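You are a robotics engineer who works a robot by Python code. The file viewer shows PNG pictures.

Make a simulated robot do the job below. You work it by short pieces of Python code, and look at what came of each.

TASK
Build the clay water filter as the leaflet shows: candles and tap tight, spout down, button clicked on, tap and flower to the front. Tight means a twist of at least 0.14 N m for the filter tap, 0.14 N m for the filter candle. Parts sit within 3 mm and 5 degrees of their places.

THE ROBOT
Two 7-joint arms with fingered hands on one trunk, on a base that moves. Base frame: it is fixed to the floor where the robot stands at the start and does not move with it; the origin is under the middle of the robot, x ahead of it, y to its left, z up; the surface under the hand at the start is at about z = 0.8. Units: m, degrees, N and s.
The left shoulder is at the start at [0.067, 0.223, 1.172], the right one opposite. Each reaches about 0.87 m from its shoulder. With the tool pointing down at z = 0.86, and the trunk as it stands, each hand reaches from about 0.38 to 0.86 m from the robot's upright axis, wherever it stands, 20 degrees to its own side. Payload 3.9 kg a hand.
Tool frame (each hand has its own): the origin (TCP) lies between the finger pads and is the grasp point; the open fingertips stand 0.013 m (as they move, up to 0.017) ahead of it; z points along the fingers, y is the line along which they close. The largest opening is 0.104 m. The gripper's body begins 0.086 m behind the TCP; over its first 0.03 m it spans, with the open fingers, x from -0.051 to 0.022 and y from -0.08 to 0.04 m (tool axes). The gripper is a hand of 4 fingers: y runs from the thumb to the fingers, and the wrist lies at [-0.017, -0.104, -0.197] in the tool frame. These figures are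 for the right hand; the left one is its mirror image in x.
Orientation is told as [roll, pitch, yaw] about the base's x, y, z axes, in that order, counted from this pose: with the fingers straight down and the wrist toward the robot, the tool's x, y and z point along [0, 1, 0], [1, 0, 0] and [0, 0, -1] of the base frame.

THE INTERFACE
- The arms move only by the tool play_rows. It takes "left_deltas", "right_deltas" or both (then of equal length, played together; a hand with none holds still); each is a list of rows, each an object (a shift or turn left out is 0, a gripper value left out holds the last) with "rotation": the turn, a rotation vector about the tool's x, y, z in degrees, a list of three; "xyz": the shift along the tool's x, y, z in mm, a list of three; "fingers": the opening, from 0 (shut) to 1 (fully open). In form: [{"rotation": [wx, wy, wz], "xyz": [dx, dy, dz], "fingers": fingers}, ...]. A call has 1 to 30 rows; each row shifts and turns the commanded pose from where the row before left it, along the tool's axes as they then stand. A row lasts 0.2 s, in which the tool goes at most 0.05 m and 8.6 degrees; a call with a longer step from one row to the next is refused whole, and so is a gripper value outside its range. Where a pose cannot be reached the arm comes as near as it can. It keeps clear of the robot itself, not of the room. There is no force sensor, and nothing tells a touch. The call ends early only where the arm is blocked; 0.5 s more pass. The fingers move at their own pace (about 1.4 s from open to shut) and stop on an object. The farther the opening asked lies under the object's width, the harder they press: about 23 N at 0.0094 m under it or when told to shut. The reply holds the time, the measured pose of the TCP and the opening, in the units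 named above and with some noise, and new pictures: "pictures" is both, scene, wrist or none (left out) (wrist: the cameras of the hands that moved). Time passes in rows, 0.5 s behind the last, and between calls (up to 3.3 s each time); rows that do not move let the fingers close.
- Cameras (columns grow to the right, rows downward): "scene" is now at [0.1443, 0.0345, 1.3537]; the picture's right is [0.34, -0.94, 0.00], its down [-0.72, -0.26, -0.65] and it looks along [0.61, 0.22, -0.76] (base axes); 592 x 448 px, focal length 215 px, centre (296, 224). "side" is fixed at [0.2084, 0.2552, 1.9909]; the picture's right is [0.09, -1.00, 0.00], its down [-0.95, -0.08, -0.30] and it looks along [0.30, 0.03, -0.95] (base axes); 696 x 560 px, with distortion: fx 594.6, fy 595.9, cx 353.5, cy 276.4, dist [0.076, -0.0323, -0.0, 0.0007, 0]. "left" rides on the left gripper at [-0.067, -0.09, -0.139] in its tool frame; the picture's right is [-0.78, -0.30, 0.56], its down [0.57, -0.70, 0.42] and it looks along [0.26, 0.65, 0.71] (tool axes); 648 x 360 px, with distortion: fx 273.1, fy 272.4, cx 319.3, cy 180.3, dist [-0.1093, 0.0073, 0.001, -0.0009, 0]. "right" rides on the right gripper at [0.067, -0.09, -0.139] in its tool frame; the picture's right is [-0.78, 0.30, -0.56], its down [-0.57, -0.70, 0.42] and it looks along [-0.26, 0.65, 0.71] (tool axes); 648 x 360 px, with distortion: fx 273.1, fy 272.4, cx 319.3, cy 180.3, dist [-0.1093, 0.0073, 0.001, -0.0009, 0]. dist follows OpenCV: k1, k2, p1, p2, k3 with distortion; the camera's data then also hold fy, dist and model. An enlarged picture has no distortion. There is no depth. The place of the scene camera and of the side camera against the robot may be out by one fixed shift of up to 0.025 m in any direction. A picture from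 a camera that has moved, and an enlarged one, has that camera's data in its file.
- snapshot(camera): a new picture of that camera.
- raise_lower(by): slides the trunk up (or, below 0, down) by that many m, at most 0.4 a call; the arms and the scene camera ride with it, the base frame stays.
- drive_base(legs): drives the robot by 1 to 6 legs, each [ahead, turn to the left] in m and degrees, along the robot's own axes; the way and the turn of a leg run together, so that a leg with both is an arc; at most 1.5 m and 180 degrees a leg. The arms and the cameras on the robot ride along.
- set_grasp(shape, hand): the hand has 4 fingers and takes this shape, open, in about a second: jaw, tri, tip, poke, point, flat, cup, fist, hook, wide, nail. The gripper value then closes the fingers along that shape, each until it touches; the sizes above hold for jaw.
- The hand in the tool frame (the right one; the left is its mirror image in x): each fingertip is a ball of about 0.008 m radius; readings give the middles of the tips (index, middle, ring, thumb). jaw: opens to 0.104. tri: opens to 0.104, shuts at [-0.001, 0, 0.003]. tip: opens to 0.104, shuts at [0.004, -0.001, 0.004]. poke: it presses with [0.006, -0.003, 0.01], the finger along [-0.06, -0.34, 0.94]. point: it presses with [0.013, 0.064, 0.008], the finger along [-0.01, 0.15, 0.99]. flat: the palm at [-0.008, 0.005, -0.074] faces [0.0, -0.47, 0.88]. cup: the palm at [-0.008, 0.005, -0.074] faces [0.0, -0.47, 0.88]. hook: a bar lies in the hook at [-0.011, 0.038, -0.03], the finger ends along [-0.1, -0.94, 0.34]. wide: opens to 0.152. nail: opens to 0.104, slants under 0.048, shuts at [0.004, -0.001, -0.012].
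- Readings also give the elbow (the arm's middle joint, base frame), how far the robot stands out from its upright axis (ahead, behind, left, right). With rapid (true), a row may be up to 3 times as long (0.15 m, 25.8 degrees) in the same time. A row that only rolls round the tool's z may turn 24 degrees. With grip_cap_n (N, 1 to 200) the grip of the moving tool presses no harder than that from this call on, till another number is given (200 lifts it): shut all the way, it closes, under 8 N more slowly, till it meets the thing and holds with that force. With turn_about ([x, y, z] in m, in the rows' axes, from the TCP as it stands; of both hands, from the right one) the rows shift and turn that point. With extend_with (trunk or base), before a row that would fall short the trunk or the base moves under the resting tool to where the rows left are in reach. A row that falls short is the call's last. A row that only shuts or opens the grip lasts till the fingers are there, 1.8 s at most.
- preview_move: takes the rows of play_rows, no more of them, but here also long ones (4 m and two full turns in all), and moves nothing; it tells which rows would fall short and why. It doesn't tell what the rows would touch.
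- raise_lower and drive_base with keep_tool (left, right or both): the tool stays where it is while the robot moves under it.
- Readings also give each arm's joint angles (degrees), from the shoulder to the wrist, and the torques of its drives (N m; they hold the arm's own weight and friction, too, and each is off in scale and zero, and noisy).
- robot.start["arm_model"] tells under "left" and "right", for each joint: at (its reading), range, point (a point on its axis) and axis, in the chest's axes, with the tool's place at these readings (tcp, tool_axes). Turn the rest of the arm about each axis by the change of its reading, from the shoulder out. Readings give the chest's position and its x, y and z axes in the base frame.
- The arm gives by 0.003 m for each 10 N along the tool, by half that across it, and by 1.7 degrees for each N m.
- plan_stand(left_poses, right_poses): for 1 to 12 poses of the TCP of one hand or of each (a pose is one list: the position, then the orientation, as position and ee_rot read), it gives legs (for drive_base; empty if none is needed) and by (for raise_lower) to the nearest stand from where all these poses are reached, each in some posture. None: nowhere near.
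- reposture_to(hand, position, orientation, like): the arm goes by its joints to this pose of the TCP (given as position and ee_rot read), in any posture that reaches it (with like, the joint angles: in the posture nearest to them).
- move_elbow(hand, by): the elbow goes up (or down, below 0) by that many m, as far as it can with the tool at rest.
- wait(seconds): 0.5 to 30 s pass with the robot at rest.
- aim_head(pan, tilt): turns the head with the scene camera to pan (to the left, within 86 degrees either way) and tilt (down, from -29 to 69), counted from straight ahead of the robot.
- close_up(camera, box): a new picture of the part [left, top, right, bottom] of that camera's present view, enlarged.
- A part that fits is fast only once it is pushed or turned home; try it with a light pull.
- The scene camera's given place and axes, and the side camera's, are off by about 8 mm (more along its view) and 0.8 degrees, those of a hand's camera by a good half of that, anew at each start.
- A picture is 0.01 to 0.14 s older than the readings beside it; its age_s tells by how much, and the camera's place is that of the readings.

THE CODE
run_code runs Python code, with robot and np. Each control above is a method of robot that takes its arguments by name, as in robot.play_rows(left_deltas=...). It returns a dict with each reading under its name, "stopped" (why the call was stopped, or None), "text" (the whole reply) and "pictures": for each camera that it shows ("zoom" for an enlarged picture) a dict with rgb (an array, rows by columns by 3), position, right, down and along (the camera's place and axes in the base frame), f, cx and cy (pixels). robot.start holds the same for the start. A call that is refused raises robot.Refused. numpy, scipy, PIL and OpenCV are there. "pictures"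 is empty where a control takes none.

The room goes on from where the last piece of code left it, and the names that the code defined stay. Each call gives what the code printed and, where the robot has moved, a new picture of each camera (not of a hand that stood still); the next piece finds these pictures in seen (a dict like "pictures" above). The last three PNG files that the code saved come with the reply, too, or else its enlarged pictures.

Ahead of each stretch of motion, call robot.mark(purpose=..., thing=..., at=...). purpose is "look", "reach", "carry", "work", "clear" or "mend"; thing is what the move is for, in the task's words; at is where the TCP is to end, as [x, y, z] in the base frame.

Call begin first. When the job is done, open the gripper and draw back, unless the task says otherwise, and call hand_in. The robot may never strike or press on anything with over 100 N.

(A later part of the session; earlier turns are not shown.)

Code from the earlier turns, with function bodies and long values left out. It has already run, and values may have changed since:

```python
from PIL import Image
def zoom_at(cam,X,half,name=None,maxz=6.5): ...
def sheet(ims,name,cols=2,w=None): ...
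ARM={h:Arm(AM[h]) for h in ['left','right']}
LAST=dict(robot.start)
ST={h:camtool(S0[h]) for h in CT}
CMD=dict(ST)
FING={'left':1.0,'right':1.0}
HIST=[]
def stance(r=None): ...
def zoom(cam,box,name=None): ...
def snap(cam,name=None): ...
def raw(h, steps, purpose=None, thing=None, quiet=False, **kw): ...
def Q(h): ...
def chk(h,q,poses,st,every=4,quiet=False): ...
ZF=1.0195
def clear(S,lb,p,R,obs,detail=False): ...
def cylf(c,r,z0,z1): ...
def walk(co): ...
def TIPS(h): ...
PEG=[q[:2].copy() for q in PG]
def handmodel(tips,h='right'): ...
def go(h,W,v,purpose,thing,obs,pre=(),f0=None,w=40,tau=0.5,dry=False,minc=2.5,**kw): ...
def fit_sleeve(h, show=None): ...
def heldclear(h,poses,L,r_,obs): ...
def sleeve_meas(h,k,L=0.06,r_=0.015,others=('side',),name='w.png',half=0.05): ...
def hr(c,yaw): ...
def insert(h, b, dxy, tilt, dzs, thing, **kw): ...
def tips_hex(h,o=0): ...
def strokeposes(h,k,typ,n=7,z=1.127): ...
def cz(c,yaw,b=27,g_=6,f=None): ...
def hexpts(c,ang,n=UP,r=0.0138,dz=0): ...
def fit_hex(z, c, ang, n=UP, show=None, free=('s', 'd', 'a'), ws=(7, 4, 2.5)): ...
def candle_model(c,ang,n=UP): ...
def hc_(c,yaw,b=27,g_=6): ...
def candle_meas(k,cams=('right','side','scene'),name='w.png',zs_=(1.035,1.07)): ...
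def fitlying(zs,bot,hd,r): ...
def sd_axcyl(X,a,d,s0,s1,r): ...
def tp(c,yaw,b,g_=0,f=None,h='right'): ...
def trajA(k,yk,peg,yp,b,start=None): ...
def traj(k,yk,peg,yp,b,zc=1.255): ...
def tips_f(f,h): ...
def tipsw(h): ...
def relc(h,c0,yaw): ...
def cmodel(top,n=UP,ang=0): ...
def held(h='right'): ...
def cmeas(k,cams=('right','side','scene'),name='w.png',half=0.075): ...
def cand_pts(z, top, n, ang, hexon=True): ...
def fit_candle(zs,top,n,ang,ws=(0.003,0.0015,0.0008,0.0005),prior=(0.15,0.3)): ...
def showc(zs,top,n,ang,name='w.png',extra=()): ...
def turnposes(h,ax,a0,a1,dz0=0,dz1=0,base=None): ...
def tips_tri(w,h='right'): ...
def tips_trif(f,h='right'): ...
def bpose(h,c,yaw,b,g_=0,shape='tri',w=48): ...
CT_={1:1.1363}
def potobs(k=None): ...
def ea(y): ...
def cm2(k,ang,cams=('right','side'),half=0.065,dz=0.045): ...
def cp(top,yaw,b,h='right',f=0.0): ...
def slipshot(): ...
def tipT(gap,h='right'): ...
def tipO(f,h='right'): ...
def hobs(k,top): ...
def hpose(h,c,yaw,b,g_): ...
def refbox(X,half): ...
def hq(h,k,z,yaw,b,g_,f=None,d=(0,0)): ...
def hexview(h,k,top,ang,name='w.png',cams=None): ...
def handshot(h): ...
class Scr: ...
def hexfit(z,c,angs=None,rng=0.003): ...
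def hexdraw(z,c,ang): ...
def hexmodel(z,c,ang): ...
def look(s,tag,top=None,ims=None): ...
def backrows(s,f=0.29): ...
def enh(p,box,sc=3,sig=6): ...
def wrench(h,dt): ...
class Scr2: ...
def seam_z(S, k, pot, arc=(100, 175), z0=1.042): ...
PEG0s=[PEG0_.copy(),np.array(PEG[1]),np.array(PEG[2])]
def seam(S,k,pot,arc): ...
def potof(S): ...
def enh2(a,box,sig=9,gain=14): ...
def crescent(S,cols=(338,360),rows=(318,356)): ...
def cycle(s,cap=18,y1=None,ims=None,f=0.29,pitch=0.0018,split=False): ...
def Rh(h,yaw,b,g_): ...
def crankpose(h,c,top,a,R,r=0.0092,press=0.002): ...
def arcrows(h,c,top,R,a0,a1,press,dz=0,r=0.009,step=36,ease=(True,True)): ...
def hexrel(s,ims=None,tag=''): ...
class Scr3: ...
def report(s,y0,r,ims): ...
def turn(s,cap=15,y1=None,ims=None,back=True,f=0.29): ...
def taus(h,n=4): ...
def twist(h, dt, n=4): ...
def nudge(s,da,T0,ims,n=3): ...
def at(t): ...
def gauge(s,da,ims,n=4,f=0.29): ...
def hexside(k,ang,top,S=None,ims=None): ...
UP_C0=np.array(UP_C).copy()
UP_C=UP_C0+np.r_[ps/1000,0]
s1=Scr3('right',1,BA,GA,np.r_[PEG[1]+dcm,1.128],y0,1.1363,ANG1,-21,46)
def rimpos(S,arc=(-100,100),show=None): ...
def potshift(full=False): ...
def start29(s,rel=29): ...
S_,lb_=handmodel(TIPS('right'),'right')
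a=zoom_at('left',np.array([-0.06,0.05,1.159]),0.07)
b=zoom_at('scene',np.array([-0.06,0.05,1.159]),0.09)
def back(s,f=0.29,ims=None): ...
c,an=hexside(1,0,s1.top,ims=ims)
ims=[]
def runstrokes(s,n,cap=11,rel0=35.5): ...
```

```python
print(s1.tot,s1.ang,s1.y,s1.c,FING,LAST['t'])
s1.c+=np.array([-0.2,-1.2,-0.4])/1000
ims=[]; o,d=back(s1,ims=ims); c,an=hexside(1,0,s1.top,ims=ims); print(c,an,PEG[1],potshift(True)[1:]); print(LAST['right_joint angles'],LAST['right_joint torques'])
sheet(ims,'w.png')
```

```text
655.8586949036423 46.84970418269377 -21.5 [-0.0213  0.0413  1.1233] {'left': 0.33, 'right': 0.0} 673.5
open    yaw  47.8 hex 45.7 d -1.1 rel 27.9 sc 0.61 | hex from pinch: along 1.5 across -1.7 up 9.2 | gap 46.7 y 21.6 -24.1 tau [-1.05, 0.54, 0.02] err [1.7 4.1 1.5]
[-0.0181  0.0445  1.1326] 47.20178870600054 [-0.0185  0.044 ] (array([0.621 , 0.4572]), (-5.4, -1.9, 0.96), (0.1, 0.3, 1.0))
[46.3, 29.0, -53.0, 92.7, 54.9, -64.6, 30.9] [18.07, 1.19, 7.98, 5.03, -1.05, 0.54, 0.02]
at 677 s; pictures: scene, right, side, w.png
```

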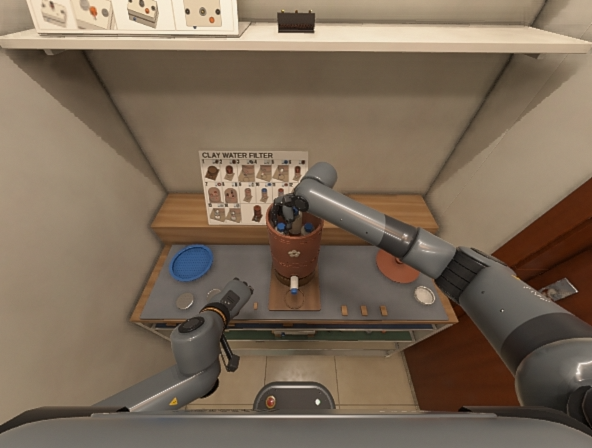

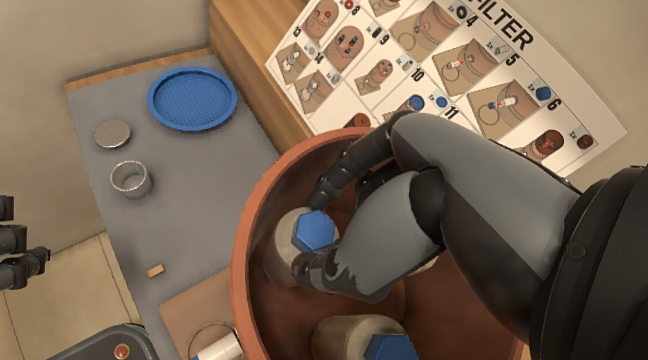

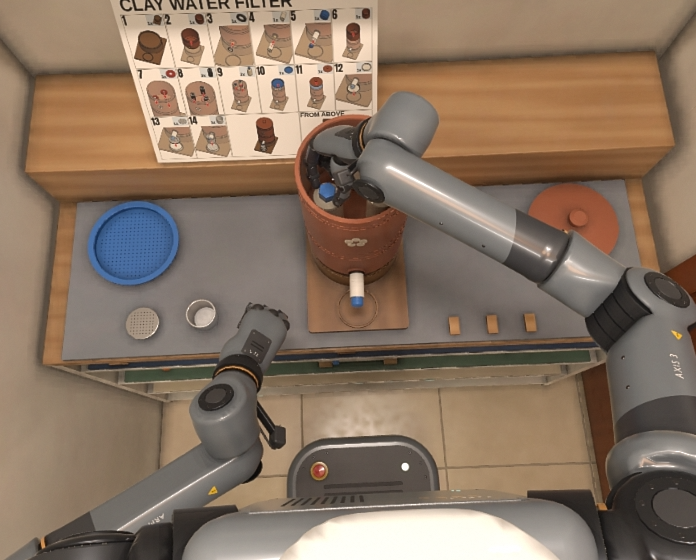

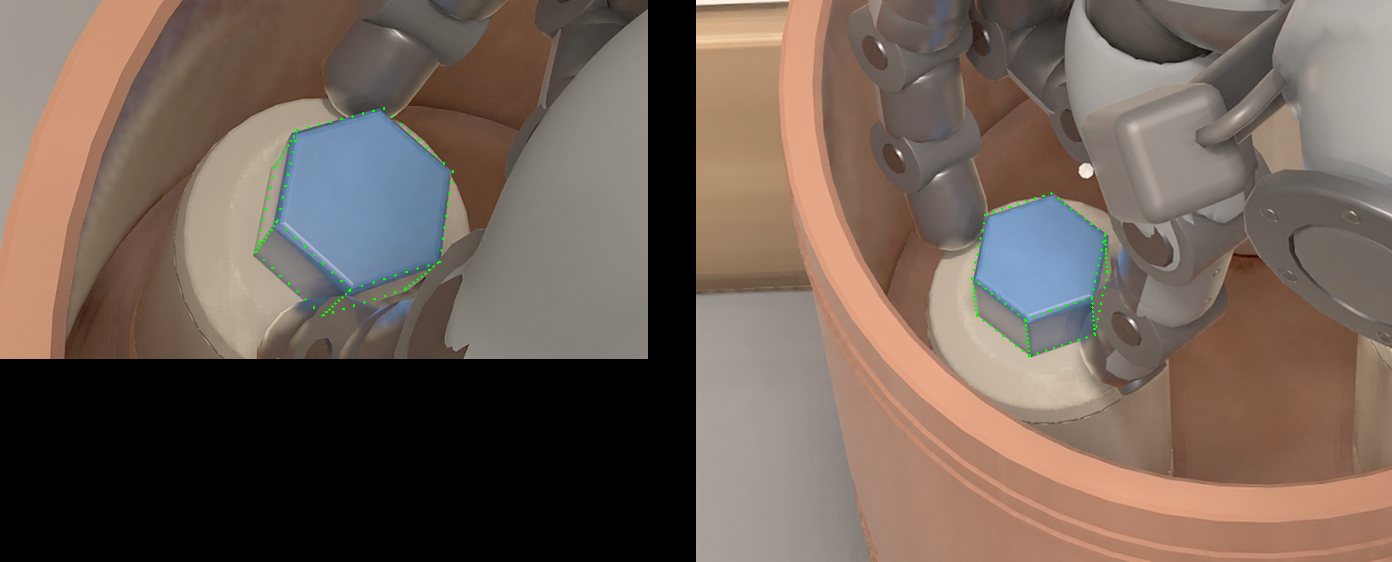

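```python
s1.ang=46.8; s1.c+=np.array([1.8,-0.3,1.0])/1000
ims=[]; turn(s1,12,ims=ims,back=False)
if abs(s1.rel-35.5)<6: runstrokes(s1,3,12)
```

```text
t680    yaw -21.5 hex 45.4 d -1.4 rel 36.9 sc 0.61 | hex from pinch: along -1.9 across -1.4 up 5.7 | gap 36.3 y 12.2 -22.3 tau [-0.1, -0.32, -0.15] err [2.2 4.3 4.1]
        stroke 69 lag 8.0 total 717 pot [0.5 0.5] flower () tap () sunk None  j6 -92 elbow 1.26
t686    yaw -21.5 hex 48.5 d 3.0 rel 40.0 sc 0.54 | hex from pinch: along -2.1 across -0.8 up 6.0 | gap 37.4 y 12.2 -23.2 tau [-0.05, -0.35, -0.13] err [2.3 3.7 3.7]
        stroke 68 lag 11.0 total 774 pot [0.5 0.5] flower () tap () sunk None  j6 -92 elbow 1.25
t693    yaw -21.5 hex 44.2 d -4.3 rel 35.7 sc 0.60 | hex from pinch: along -2.4 across -1.0 up 6.2 | gap 36.2 y 12.2 -22.1 tau [-0.09, -0.34, -0.09] err [1.8 3.9 3.5]
        stroke 71 lag 6.7 total 838 pot [0.4 0.5] flower () tap () sunk None  j6 -92 elbow 1.26
t699    yaw -21.5 hex 43.8 d -0.4 rel 35.3 sc 0.55 | hex from pinch: along -2.6 across -0.7 up 7.1 | gap 36.1 y 12.2 -22.1 tau [0.13, 0.03, -0.03] err [1.4 3.7 2.7]
        stroke 67 lag 6.3 total 899 pot [0.4 0.5] flower () tap () sunk None  j6 -91 elbow 1.26
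at 699 s; pictures: scene, right, side, w.png
```

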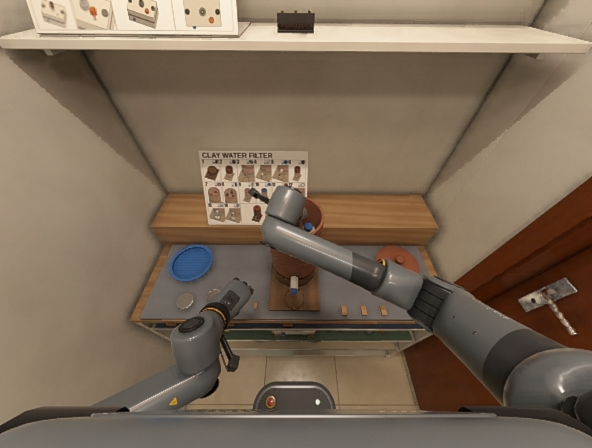

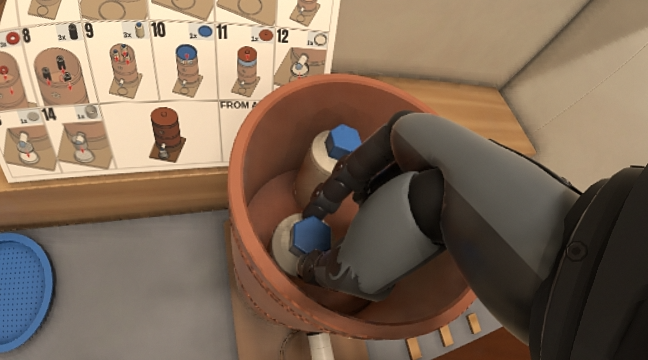

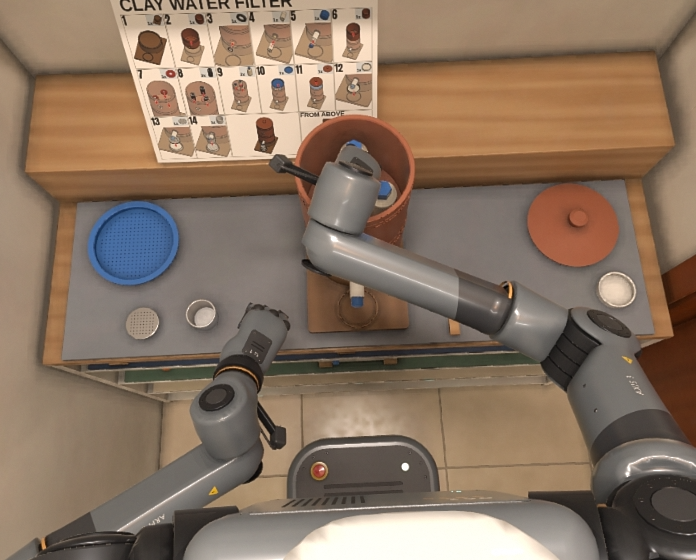

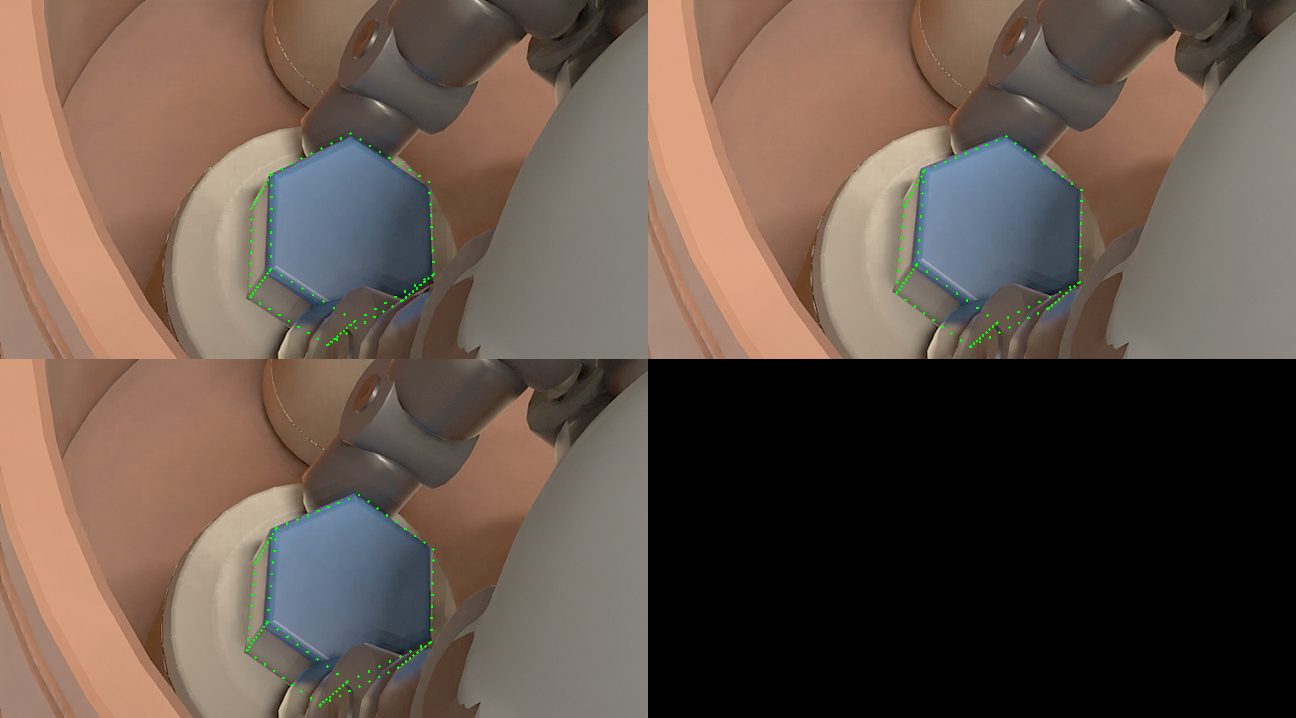

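```python
s1.top=1.1363-0.0056*s1.tot/1080; s1.c+=np.array([-0.2,-0.3,0.2])/1000
runstrokes(s1,1,12)
s1.top=1.1363-0.0056*s1.tot/1080
ims=[]; a_=s1.ang; o,d=back(s1,ims=ims); c,an=hexside(1,0,s1.top,ims=ims); print(s1.top,c,an,PEG[1],potshift(True)[1:]); print(LAST['right_joint angles'],LAST['right_joint torques'])
sheet(ims,'w.png')
```

```text
t705    yaw -21.5 hex 44.7 d 0.9 rel 36.2 sc 0.60 | hex from pinch: along -0.2 across -1.5 up 7.2 | gap 37.3 y 15.2 -20.5 tau [-0.88, -0.25, 0.03] err [1.4 4.2 2.8]
        stroke 66 lag 7.2 total 958 pot [0.4 0.5] flower () tap () sunk None  j6 -91 elbow 1.26
open    yaw  45.7 hex 43.0 d -1.7 rel 27.3 sc 0.64 | hex from pinch: along -0.4 across 0.5 up 9.4 | gap 45.3 y 20.5 -23.8 tau [-1.06, 0.47, 0.09] err [0.6 5.2 0.6]
1.1313325916938695 [-0.0186  0.0441  1.1313] 44.90108564889557 [-0.0187  0.044 ] (array([0.4154, 0.4199]), (-5.0, -1.1, 0.96), (0.4, 1.0, 1.0))
[47.7, 30.5, -55.3, 93.0, 55.0, -63.0, 34.6] [18.0, 1.76, 7.41, 5.23, -1.06, 0.47, 0.09]
at 708 s; pictures: scene, right, side, w.png
```

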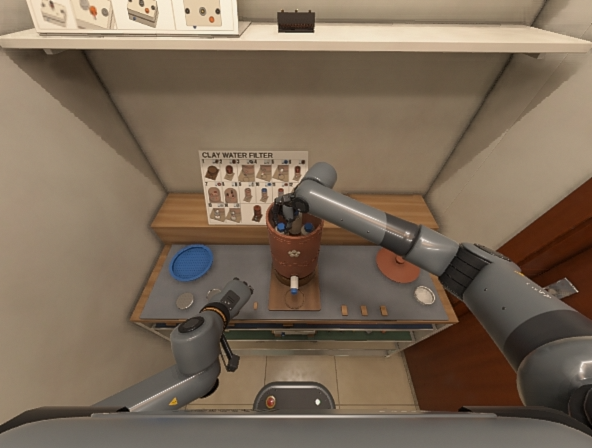

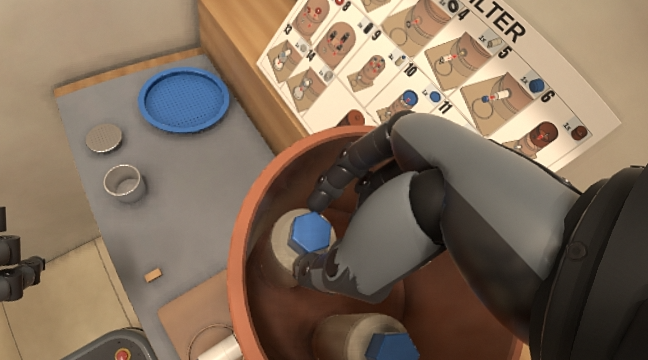

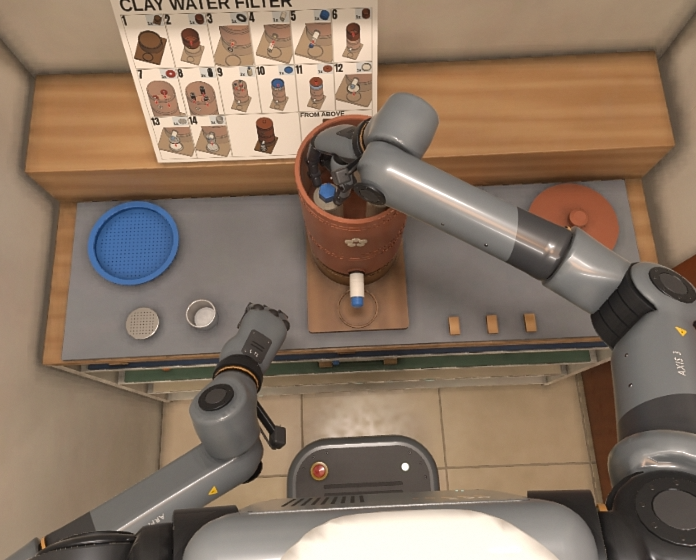

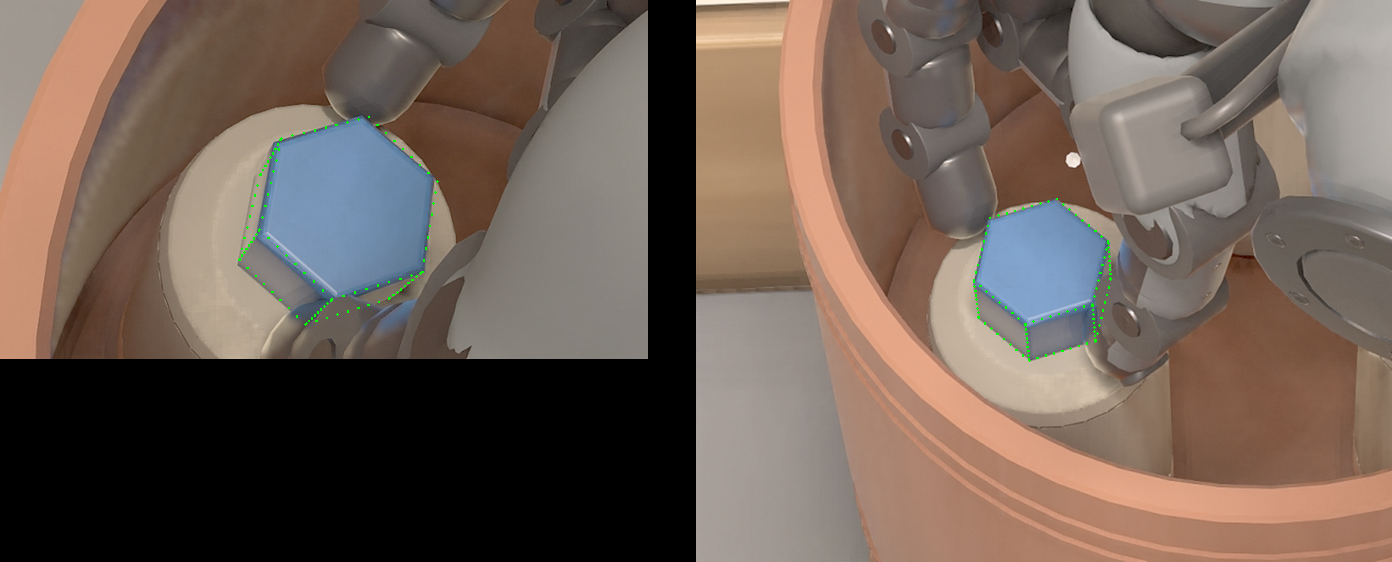

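```python
s1.ang=44.9; s1.c+=np.array([-0.3,-0.2,0.6])/1000
ims=[]; turn(s1,13,ims=ims,back=False)
if abs(s1.rel-35.5)<6:
    turn(s1,15,y1=s1.start()-42,ims=ims)
sheet(ims,'w.png')
```

```text
t712    yaw -21.5 hex 48.9 d 4.0 rel 40.4 sc 0.56 | hex from pinch: along -2.1 across -0.7 up 6.7 | gap 37.2 y 12.8 -22.3 tau [-0.32, -0.15, -0.03] err [1.8 4.3 2.7]
        stroke 67 lag 11.2 total 1014 pot [0.3 0.5] flower () tap () sunk None  j6 -91 elbow 1.26
t717    yaw   7.9 hex 17.0 d 28.1 rel 39.1 sc 0.53 | hex from pinch: along -1.3 across -1.0 up 5.8 | gap 37.2 y 12.8 -22.3 tau [-0.37, -0.55, 0.07] err [2.4 5.4 3.6]
        stroke 42 lag 10.1 total 1046 pot [0.3 0.4] flower () tap () sunk None  j6 -74 elbow 1.28
at 717 s; pictures: scene, right, side, w.png
```

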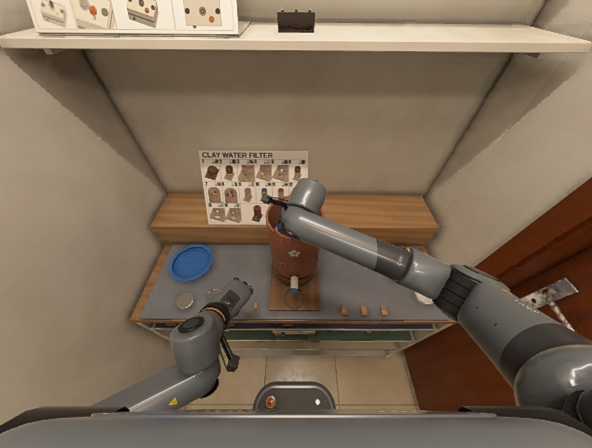

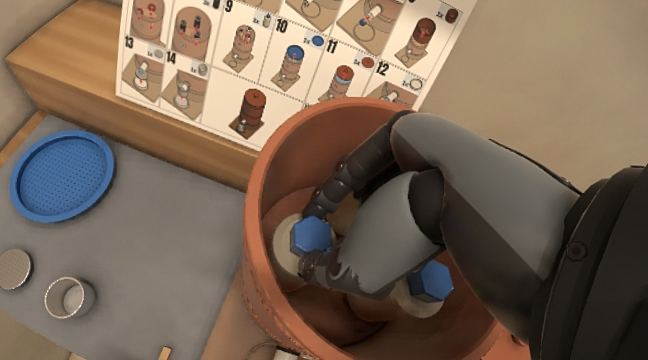

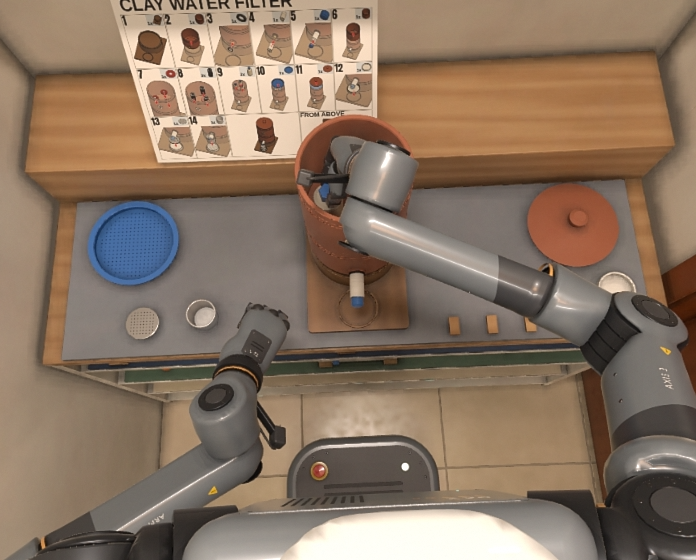

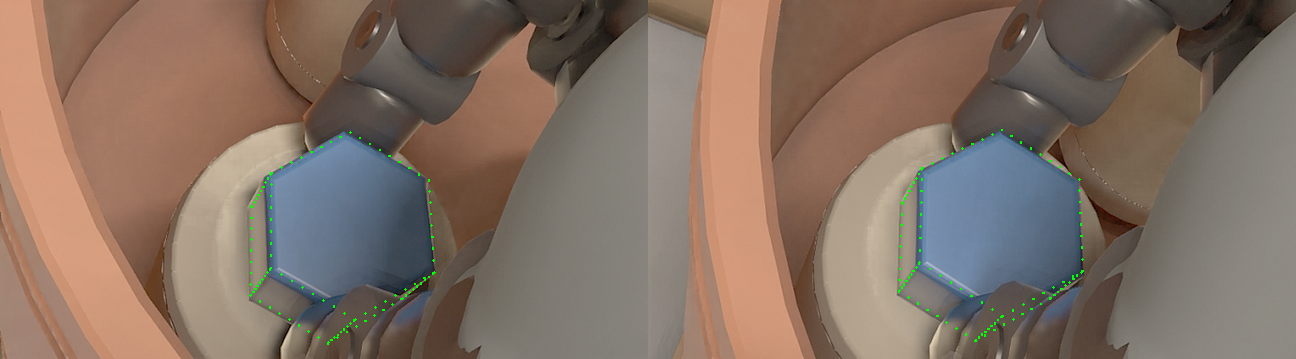

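```python
def step(s,da,ims):
    y0=s.y; m=max(2,int(np.ceil(abs(da)/5))); r=raw(s.h,[(*s.pose(y0-da*(i+1)/m),None) for i in range(m)],'work','filter candle',quiet=True); s.y=y0-da
    report(s,y0,r,ims); return r
ims=[]
for da in (16,10,8):
    step(s1,da,ims)
    if s1.rel>43.5 or s1.lag>da*0.55: break
sheet(ims,'w.png')
```

```text
t719    yaw  -8.1 hex 4.8 d -12.2 rel 42.9 sc 0.57 | hex from pinch: along -2.1 across -1.5 up 6.8 | gap 37.2 y 12.8 -22.3 tau [-0.4, -0.56, -0.05] err [2.1 6.4 2.7]
        stroke 16 lag 3.8 total 1058 pot [0.3 0.5] flower () tap () sunk None  j6 -83 elbow 1.27
t719    yaw -18.1 hex 54.0 d -10.8 rel 42.1 sc 0.58 | hex from pinch: along -2.5 across -1.2 up 7.3 | gap 37.2 y 12.8 -22.3 tau [-0.36, -0.53, 0.02] err [2.5 4.9 2.1]
        stroke 10 lag -0.8 total 1069 pot [0.2 0.5] flower () tap () sunk None  j6 -89 elbow 1.26
t720    yaw -26.1 hex 48.6 d -5.5 rel 44.6 sc 0.61 | hex from pinch: along -1.8 across -1.5 up 5.8 | gap 37.2 y 12.8 -22.3 tau [-0.18, -0.75, 0.1] err [2.5 4.1 3.6]
        stroke 8 lag 2.5 total 1074 pot [0.2 0.5] flower () tap () sunk None  j6 -93 elbow 1.26
at 720 s; pictures: scene, right, side, w.png
```

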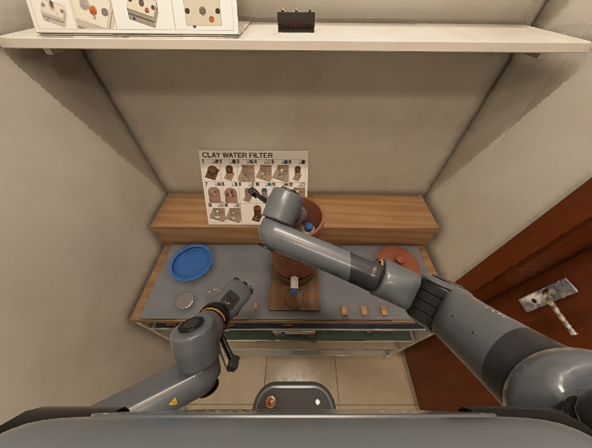

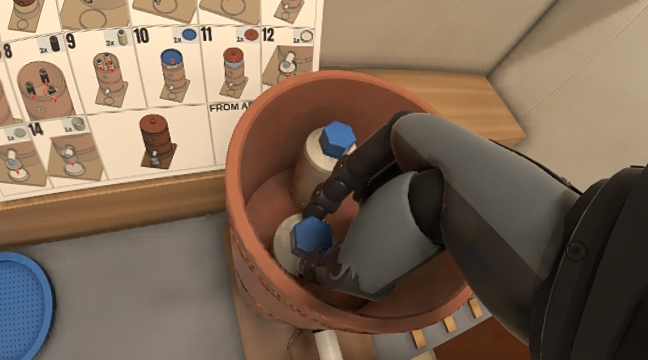

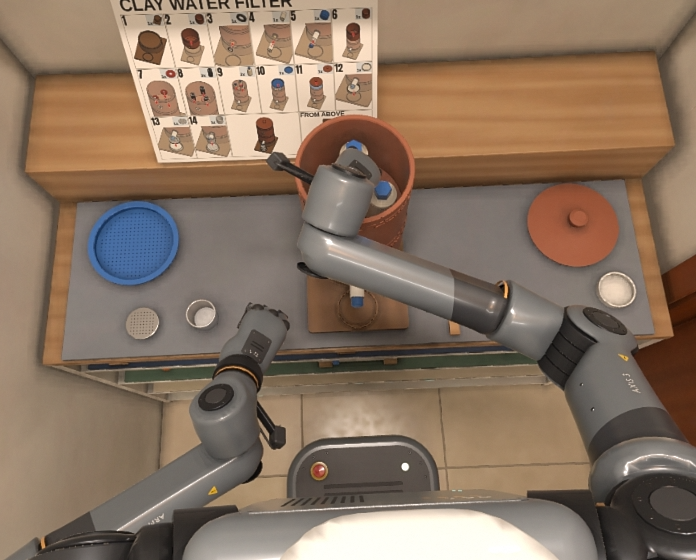

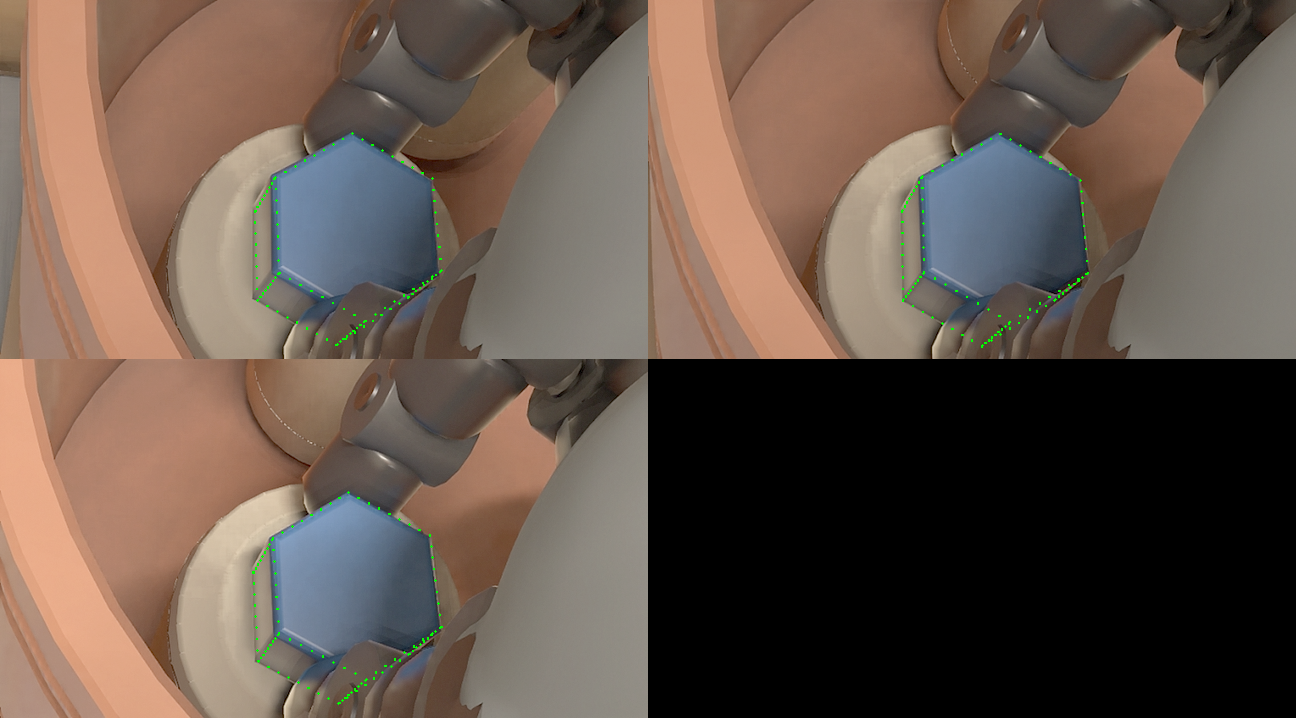

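```python
UP_C=np.r_[UP_C0[:2]+s1.ps/1000,1.159]; s1.top=1.1363-0.0056*s1.tot/1080
S_,lb_=handmodel(TIPS('right'),'right'); er=ST['right'][0]-CMD['right'][0]
for y in (-26,-30,-34,-38,-42):
    p,R=s1.pose(y); ob=hobs(1,s1.top); ob.pop('body1'); print(y,clear(S_,lb_,p+er,R,ob,True))
q=chk('right',Q('right'),[s1.pose(y) for y in np.arange(-26,-43,-4)],stance(),every=1)
print(ARM['right'].__dict__.keys())
```

```text
-26 (np.float64(7.6), 'wall', 't1')
-30 (np.float64(6.4), 'wall', 't1')
-34 (np.float64(5.3), 'wall', 't1')
-38 (np.float64(4.2), 'wall', 't1')
-42 (np.float64(3.3), 'wall', 't1')
   r 0 [ 39.  17. -57.  96.  11. -94. 110.] e 0.0000 elbow [-0.31 -0.26  1.26]
   r 1 [ 39.  16. -57.  95.  10. -96. 114.] e 0.0000 elbow [-0.31 -0.26  1.26]
   r 2 [ 39.  14. -57.  94.   9. -98. 117.] e 0.0000 elbow [-0.31 -0.25  1.26]
   r 3 [  39.   12.  -56.   93.    8. -100.  120.] e 0.0000 elbow [-0.31 -0.24  1.25]
   r 4 [  39.   11.  -56.   91.    7. -102.  123.] e 0.0000 elbow [-0.31 -0.23  1.25]
right worst err 0.0000 margin 12.74
dict_keys(['at', 'rng', 'pt', 'ax', 'tcp', 'R', 'K', 'K2'])
at 720 s; pictures: none, as the robot has not moved
```

```python
s1.ymax=0; s1.c+=np.array([-0.2,-0.6,0])/1000; print(s1.start())
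ims=[]; turn(s1,22,y1=s1.start()-14,ims=ims)
for da in (6,5):
    if s1.rel>45.5: break
    step(s1,da,ims)
sheet(ims,'w.png')
```

```text
-10.434556783425549
t724    yaw -24.4 hex 45.2 d -3.4 rel 39.6 sc 0.58 | hex from pinch: along -2.6 across -2.1 up 6.6 | gap 34.4 y 10.9 -21.0 tau [-0.21, -0.82, -0.1] err [3.2 6.7 2.7]
        stroke 14 lag 10.6 total 1078 pot [0.2 0.5] flower () tap () sunk None  j6 -92 elbow 1.26
t725    yaw -30.4 hex 46.3 d 1.1 rel 46.7 sc 0.56 | hex from pinch: along -1.3 across -2.8 up 5.4 | gap 34.1 y 10.9 -19.8 tau [-0.48, -1.24, -0.09] err [2.9 6.6 4. ]
        stroke 6 lag 7.1 total 1077 pot [0.1 0.5] flower () tap () sunk None  j6 -96 elbow 1.26
at 725 s; pictures: scene, right, side, w.png
```

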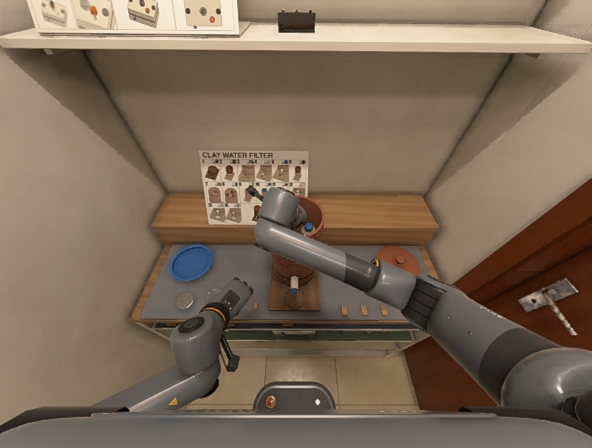

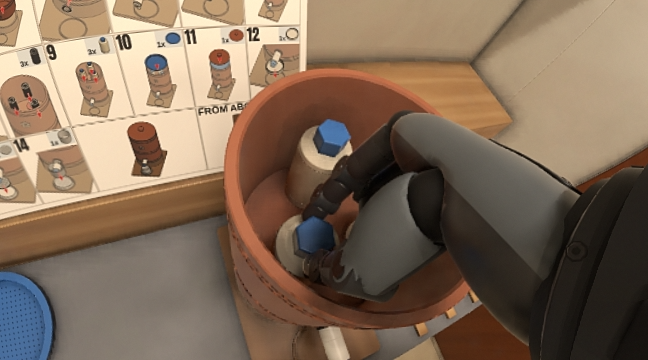

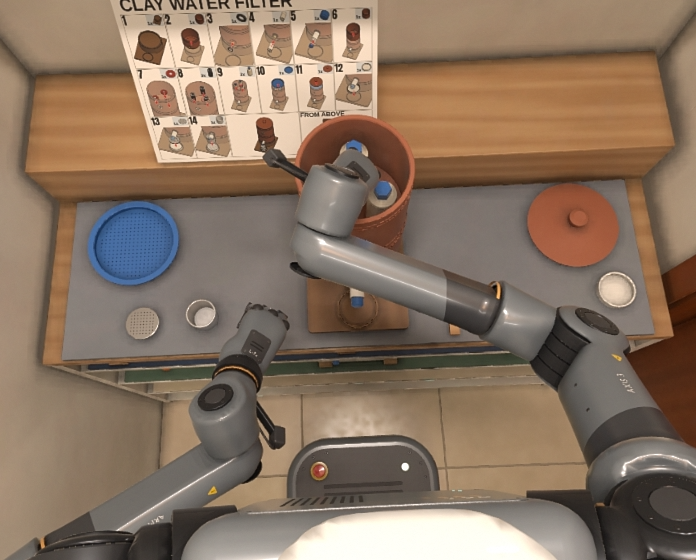

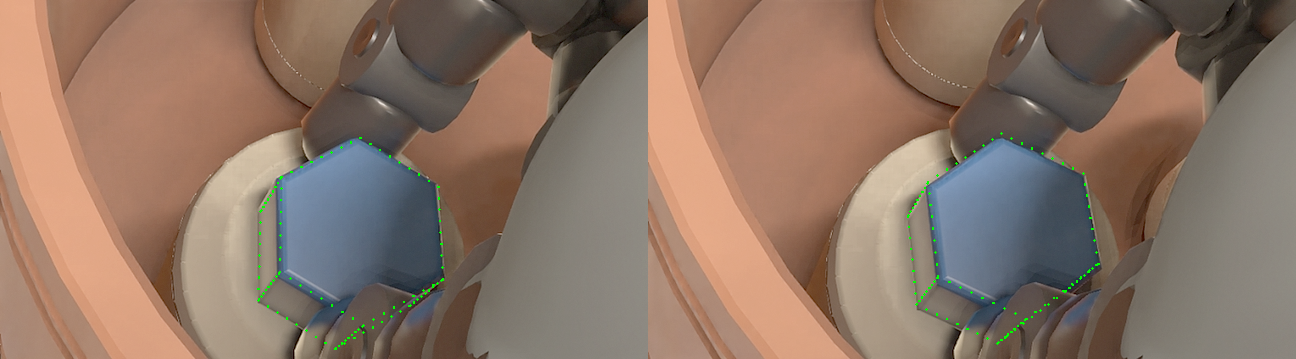

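```python
ims=[]; gauge(s1,0,ims,n=4); CT_[1]=1.1307; sheet(ims,'w.png')
```

```text
loaded  yaw -30.4 hex 47.2 d 1.0 rel 47.7 sc 0.56 | hex from pinch: along -1.3 across -2.8 up 5.4 | gap 34.1 y 10.9 -19.8 tau [-0.48, -1.24, -0.09] err [2.9 6.6 4. ]
open    yaw -30.4 hex 44.7 d -2.5 rel 45.2 sc 0.64 | hex from pinch: along -0.8 across -1.0 up 7.9 | gap 50.4 y 23.8 -26.0 tau [-1.45, -0.1, 0.08] err [2.1 5.6 1.5]
   dtau [-3.65  0.43 -1.74 -0.93  1.19 -0.82 -0.02] force, twist, sd (array([-4.3, -0.9, -4.4]), -0.277, 0.053) spring [0.8 1.  2.5] pot [0.1 0.4] () ()
   tips [[8.2, 10.9, 5.5], [-6.3, -19.8, 2.2]] [39.3, 16.0, -57.2, 95.5, 10.8, -96.1, 114.6]
at 730 s; pictures: scene, right, side, w.png
```

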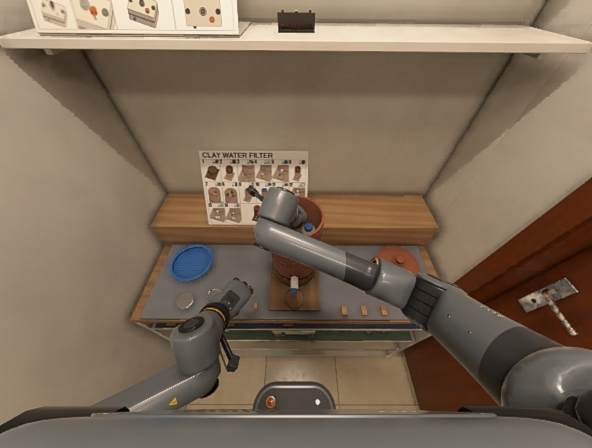

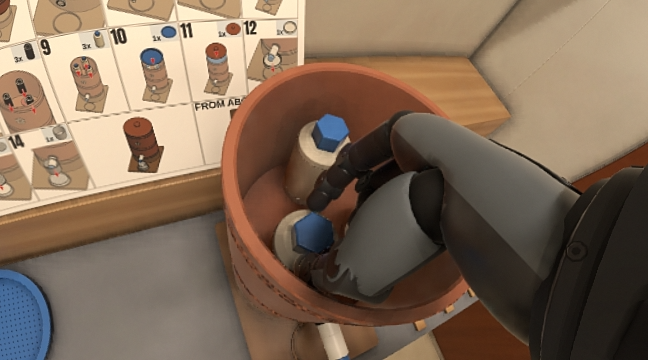

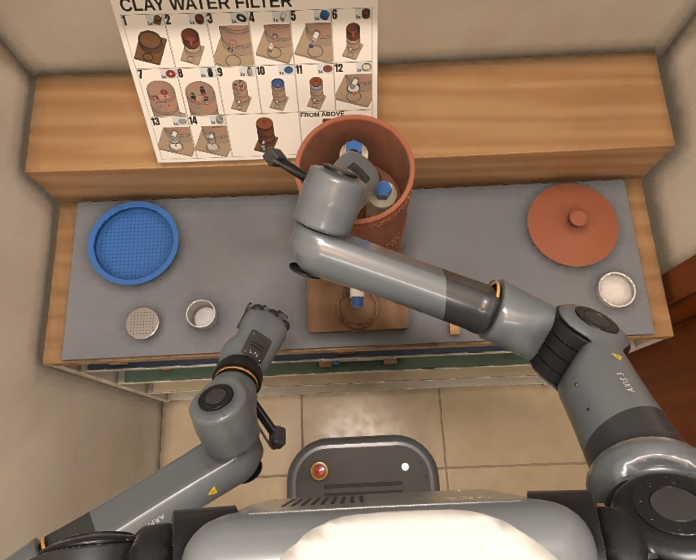

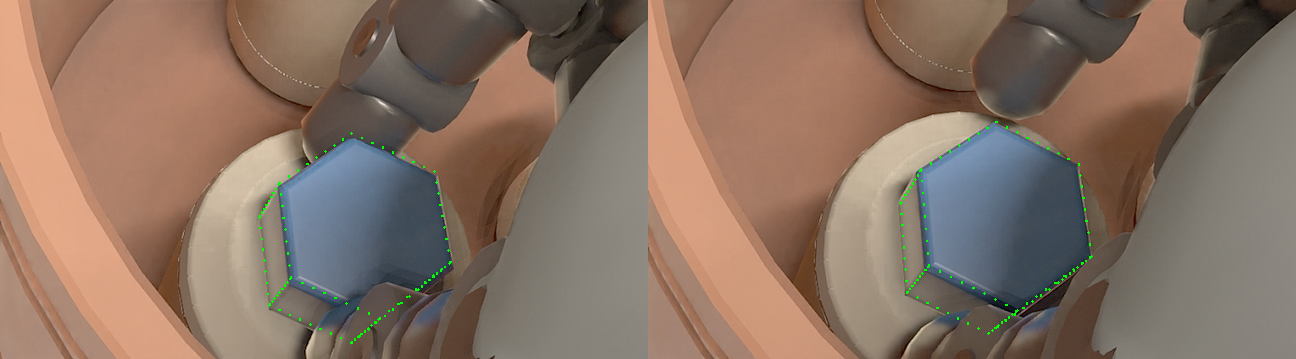

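```python
k_=[x for x in HIST if 560<x['t']<604 and 'right_fingertips' in x]
for x in k_[-12:]: print(x['t'],np.round(np.array(x['right_fingertips'])[[0,3]]*1000,1).tolist(),x['right_joint torques'])
S,ps,fl,tp_=potshift(True); print(ps,fl,tp_)
for k in range(3): print(k,PEG0s[k],PEG[k])
ims=[]
for k in (0,2):
    c,an=hexside(k,0,CT_[k],ims=ims); print(k,c,an)
sheet(ims,'w.png')
```

```text
565.4 [[8.2, 14.5, 4.0], [-2.0, -19.2, 2.3]] [20.9, 1.62, 10.26, 4.82, -1.48, 0.89, 0.16]
572.2 [[7.7, 12.8, 3.1], [-3.5, -16.1, 2.1]] [18.19, -0.04, 8.37, 6.32, -0.75, 0.86, 0.26]
575.5 [[9.5, 18.9, 2.8], [-3.0, -23.1, 1.9]] [21.33, 3.42, 8.27, 1.49, -0.35, 0.2, 0.06]
578.9 [[8.5, 14.4, 4.5], [-0.6, -18.8, 1.6]] [20.9, 5.36, 9.16, 2.32, -0.55, 0.25, -0.09]
581.5 [[7.5, 13.8, 4.1], [-3.1, -19.6, 2.6]] [23.77, 5.96, 11.74, 0.08, -1.2, 1.3, -0.17]
583.9 [[8.3, 13.5, 2.1], [-2.8, -19.9, 2.8]] [22.88, 6.74, 10.73, -1.23, -1.12, 1.21, -0.02]
587.4 [[9.7, 21.8, 4.2], [-0.2, -23.9, 2.6]] [20.38, 4.63, 9.24, 0.08, -0.73, 0.61, 0.01]
590.9 [[9.7, 21.8, 4.2], [-0.2, -23.9, 2.6]] [19.19, 3.53, 7.75, 5.24, -0.8, 0.52, 0.1]
591.9 [[9.7, 21.8, 4.2], [-0.2, -23.9, 2.6]] [20.8, 3.48, 7.34, 4.8, -0.38, 0.31, 0.13]
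593.9 [[8.2, 14.8, 3.9], [-1.3, -19.4, 2.9]] [18.91, 2.57, 7.67, 4.81, -0.37, -0.04, -0.05]
595.6 [[7.8, 11.9, 1.8], [-5.1, -19.6, 3.2]] [18.66, 5.2, 8.95, 4.14, -1.95, 0.91, -0.1]
600.1 [[8.7, 21.8, 4.5], [0.7, -23.3, 2.8]] [18.33, 2.63, 8.24, 5.5, -0.78, 0.6, 0.1]
[0.1103 0.4233] (-2.6, -3.4, 0.04) (-1.0, 40.0, 0.15523818135261536)
0 [ 0.0544 -0.0009] [0.0549 0.0007]
1 [-0.0191  0.0435] [-0.0189  0.0439]
2 [-0.0211 -0.043 ] [-0.02  -0.042]
0 [ 0.0554 -0.0013  1.1309] 55.85693755885029
2 [-0.0213 -0.0425  1.1365] 26.97642816150831
at 730 s; pictures: w.png
```

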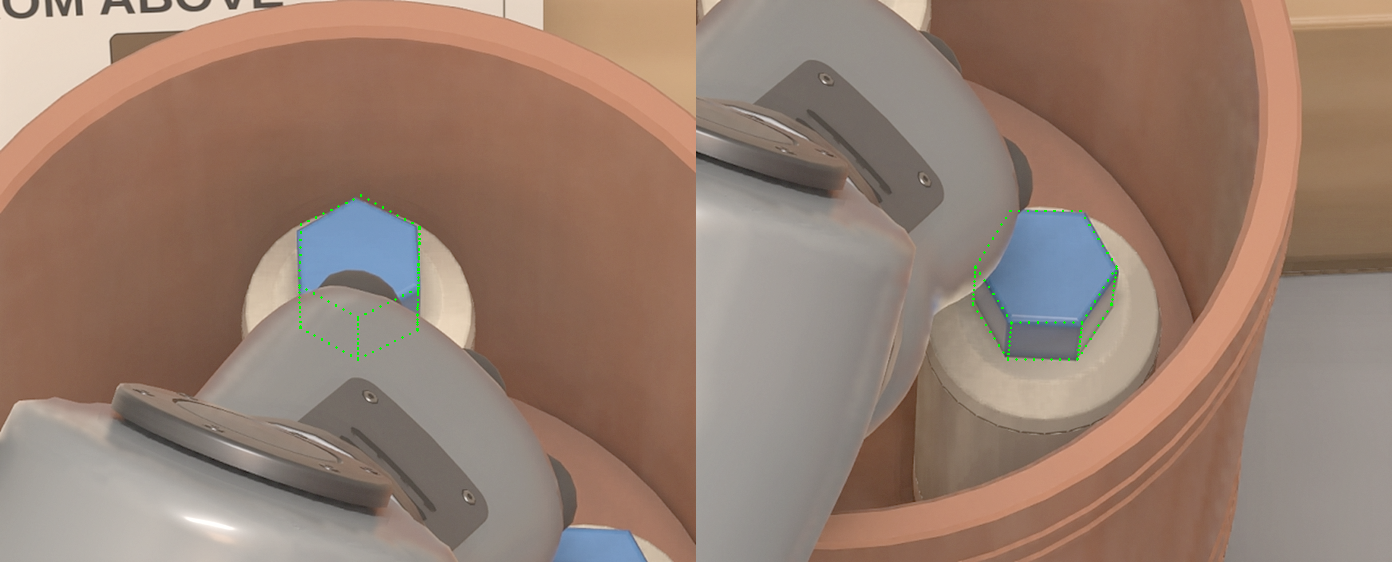

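```python
PEG[0]=np.array([0.0551,-0.0009]); PEG[2]=np.array([-0.0212,-0.0425]); PEG0s[0]=PEG[0]-ps/1000; PEG0s[2]=PEG[2]-ps/1000; UP_C=np.r_[UP_C0[:2]+ps/1000,1.159]
print(tips_trif(0.48),tips_tri(56.5))
def bobs(k):
    o=potobs(k); o['ownhex']=cylf(PEG[k],0.0142,ZF,CT_[k]); return o
def scan(h,k,yaws,bs,gs,zs,span=16):
    So,lo=handmodel(tips_trif(0.48,h),h); Sc,lc=handmodel(tips_tri(54,h),h); ob=bobs(k); out=[]
    for y in yaws:
        for b in bs:
            for g in gs:
                for z in zs:
                    c=np.r_[PEG[k],z]; a=clear(So,lo,*bpose(h,c,y,b,g),ob,True); b1=clear(Sc,lc,*bpose(h,c,y-span,b,g),ob,True); b2=clear(So,lo,*bpose(h,c,y-span,b,g),ob,True)
                    out.append((min(a[0],b1[0],b2[0]),y,b,g,z,a,b2))
    out.sort(key=lambda x:-x[0]); return out
for k,ys,bs in ((1,range(10,56,5),range(-32,-9,4)),(0,range(85,131,5),range(12,37,4))):
    o=scan('right',k,ys,bs,(-8,-4,0,4,8),(1.1015,1.104))
    for x in o[:6]: print(k,[ (round(float(a),4) if not isinstance(a,tuple) else (float(a[0]),a[1],a[2])) for a in x])
```

```text
[[  9.5098  32.2072   3.9   ]
 [-10.8626  31.7325   3.8   ]
 [-29.8     -6.3    -58.    ]
 [  0.2    -34.7908   2.9   ]] [[  9.4225  31.4332   3.9   ]
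 [-10.8393  30.9119   3.8   ]
 [-29.8     -6.3    -58.    ]
 [  0.2    -34.1623   2.9   ]]
1 [6.1, 25.0, -24.0, 4.0, 1.104, (6.1, 'wall', 'iDIP'), (6.9, 'wall', 'tIP')]
1 [5.8, 30.0, -28.0, -4.0, 1.104, (5.8, 'wall', 'iDIP'), (7.2, 'wall', 'tMCP')]
1 [5.5, 25.0, -28.0, 0.0, 1.104, (5.5, 'body0', 'rPIP'), (5.7, 'hex0', 'mPIP')]
1 [5.5, 25.0, -24.0, 0.0, 1.1015, (6.7, 'wall', 'iDIP'), (5.5, 'wall', 'tMCP')]
1 [5.5, 25.0, -24.0, 0.0, 1.104, (6.7, 'wall', 'iDIP'), (5.5, 'wall', 'tMCP')]
1 [5.2, 25.0, -20.0, 4.0, 1.1015, (5.2, 'wall', 'iDIP'), (6.0, 'wall', 'tIP')]
0 [5.0, 110.0, 32.0, 0.0, 1.1015, (5.0, 'wall', 'ttip'), (6.2, 'wall', 'mDIP')]
0 [5.0, 110.0, 32.0, 0.0, 1.104, (5.0, 'wall', 'ttip'), (6.2, 'wall', 'mDIP')]
0 [4.9, 105.0, 36.0, -4.0, 1.1015, (7.0, 'hex1', 'iPIP'), (4.9, 'wall', 'mDIP')]
0 [4.9, 105.0, 36.0, -4.0, 1.104, (7.0, 'hex1', 'iPIP'), (4.9, 'wall', 'mDIP')]
0 [4.7, 110.0, 28.0, 4.0, 1.1015, (5.0, 'wall', 'ttip'), (4.7, 'wall', 'mDIP')]
0 [4.7, 110.0, 28.0, 4.0, 1.104, (5.0, 'wall', 'ttip'), (4.7, 'wall', 'mDIP')]
at 730 s; pictures: none, as the robot has not moved
```

```python
h='right'; ER=np.array([0.0015,0.0048,0.0012])
B1,G1,Y1=-24,1,25
c1=np.r_[PEG[1],0]-ER
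p0,R0=CMD[h]
W=[(p0+[0,0,0.022],R0,0.29),tp(c1+[0,0,1.172],0,-20,4,0.4),tp(c1+[0,0,1.19],Y1,B1,G1,0.6)]
ob=bobs(1); ob['ownhex']=cylf(PEG[1]-ER[:2],0.011,ZF,CT_[1])
P=go(h,W,[0.08,0.12,0.12],'reach','filter candle',ob,w=42,dry=True,minc=1.0)
```

```text
10 every row is in reach (3.2, 'ownhex', 'ttip', 0)
   r 0 [ 39.  16. -57.  96.  11. -96. 114.] e 0.0000 elbow [-0.31 -0.26  1.26]
   r 8 [ 30.  30. -49. 113.  15. -68. 103.] e 0.0000 elbow [-0.35 -0.34  1.25]
   r 9 [ 30.  30. -49. 113.  17. -67. 101.] e 0.0000 elbow [-0.35 -0.34  1.25]
right worst err 0.0000 margin 17.92
not run
at 730 s; pictures: scene, side
```

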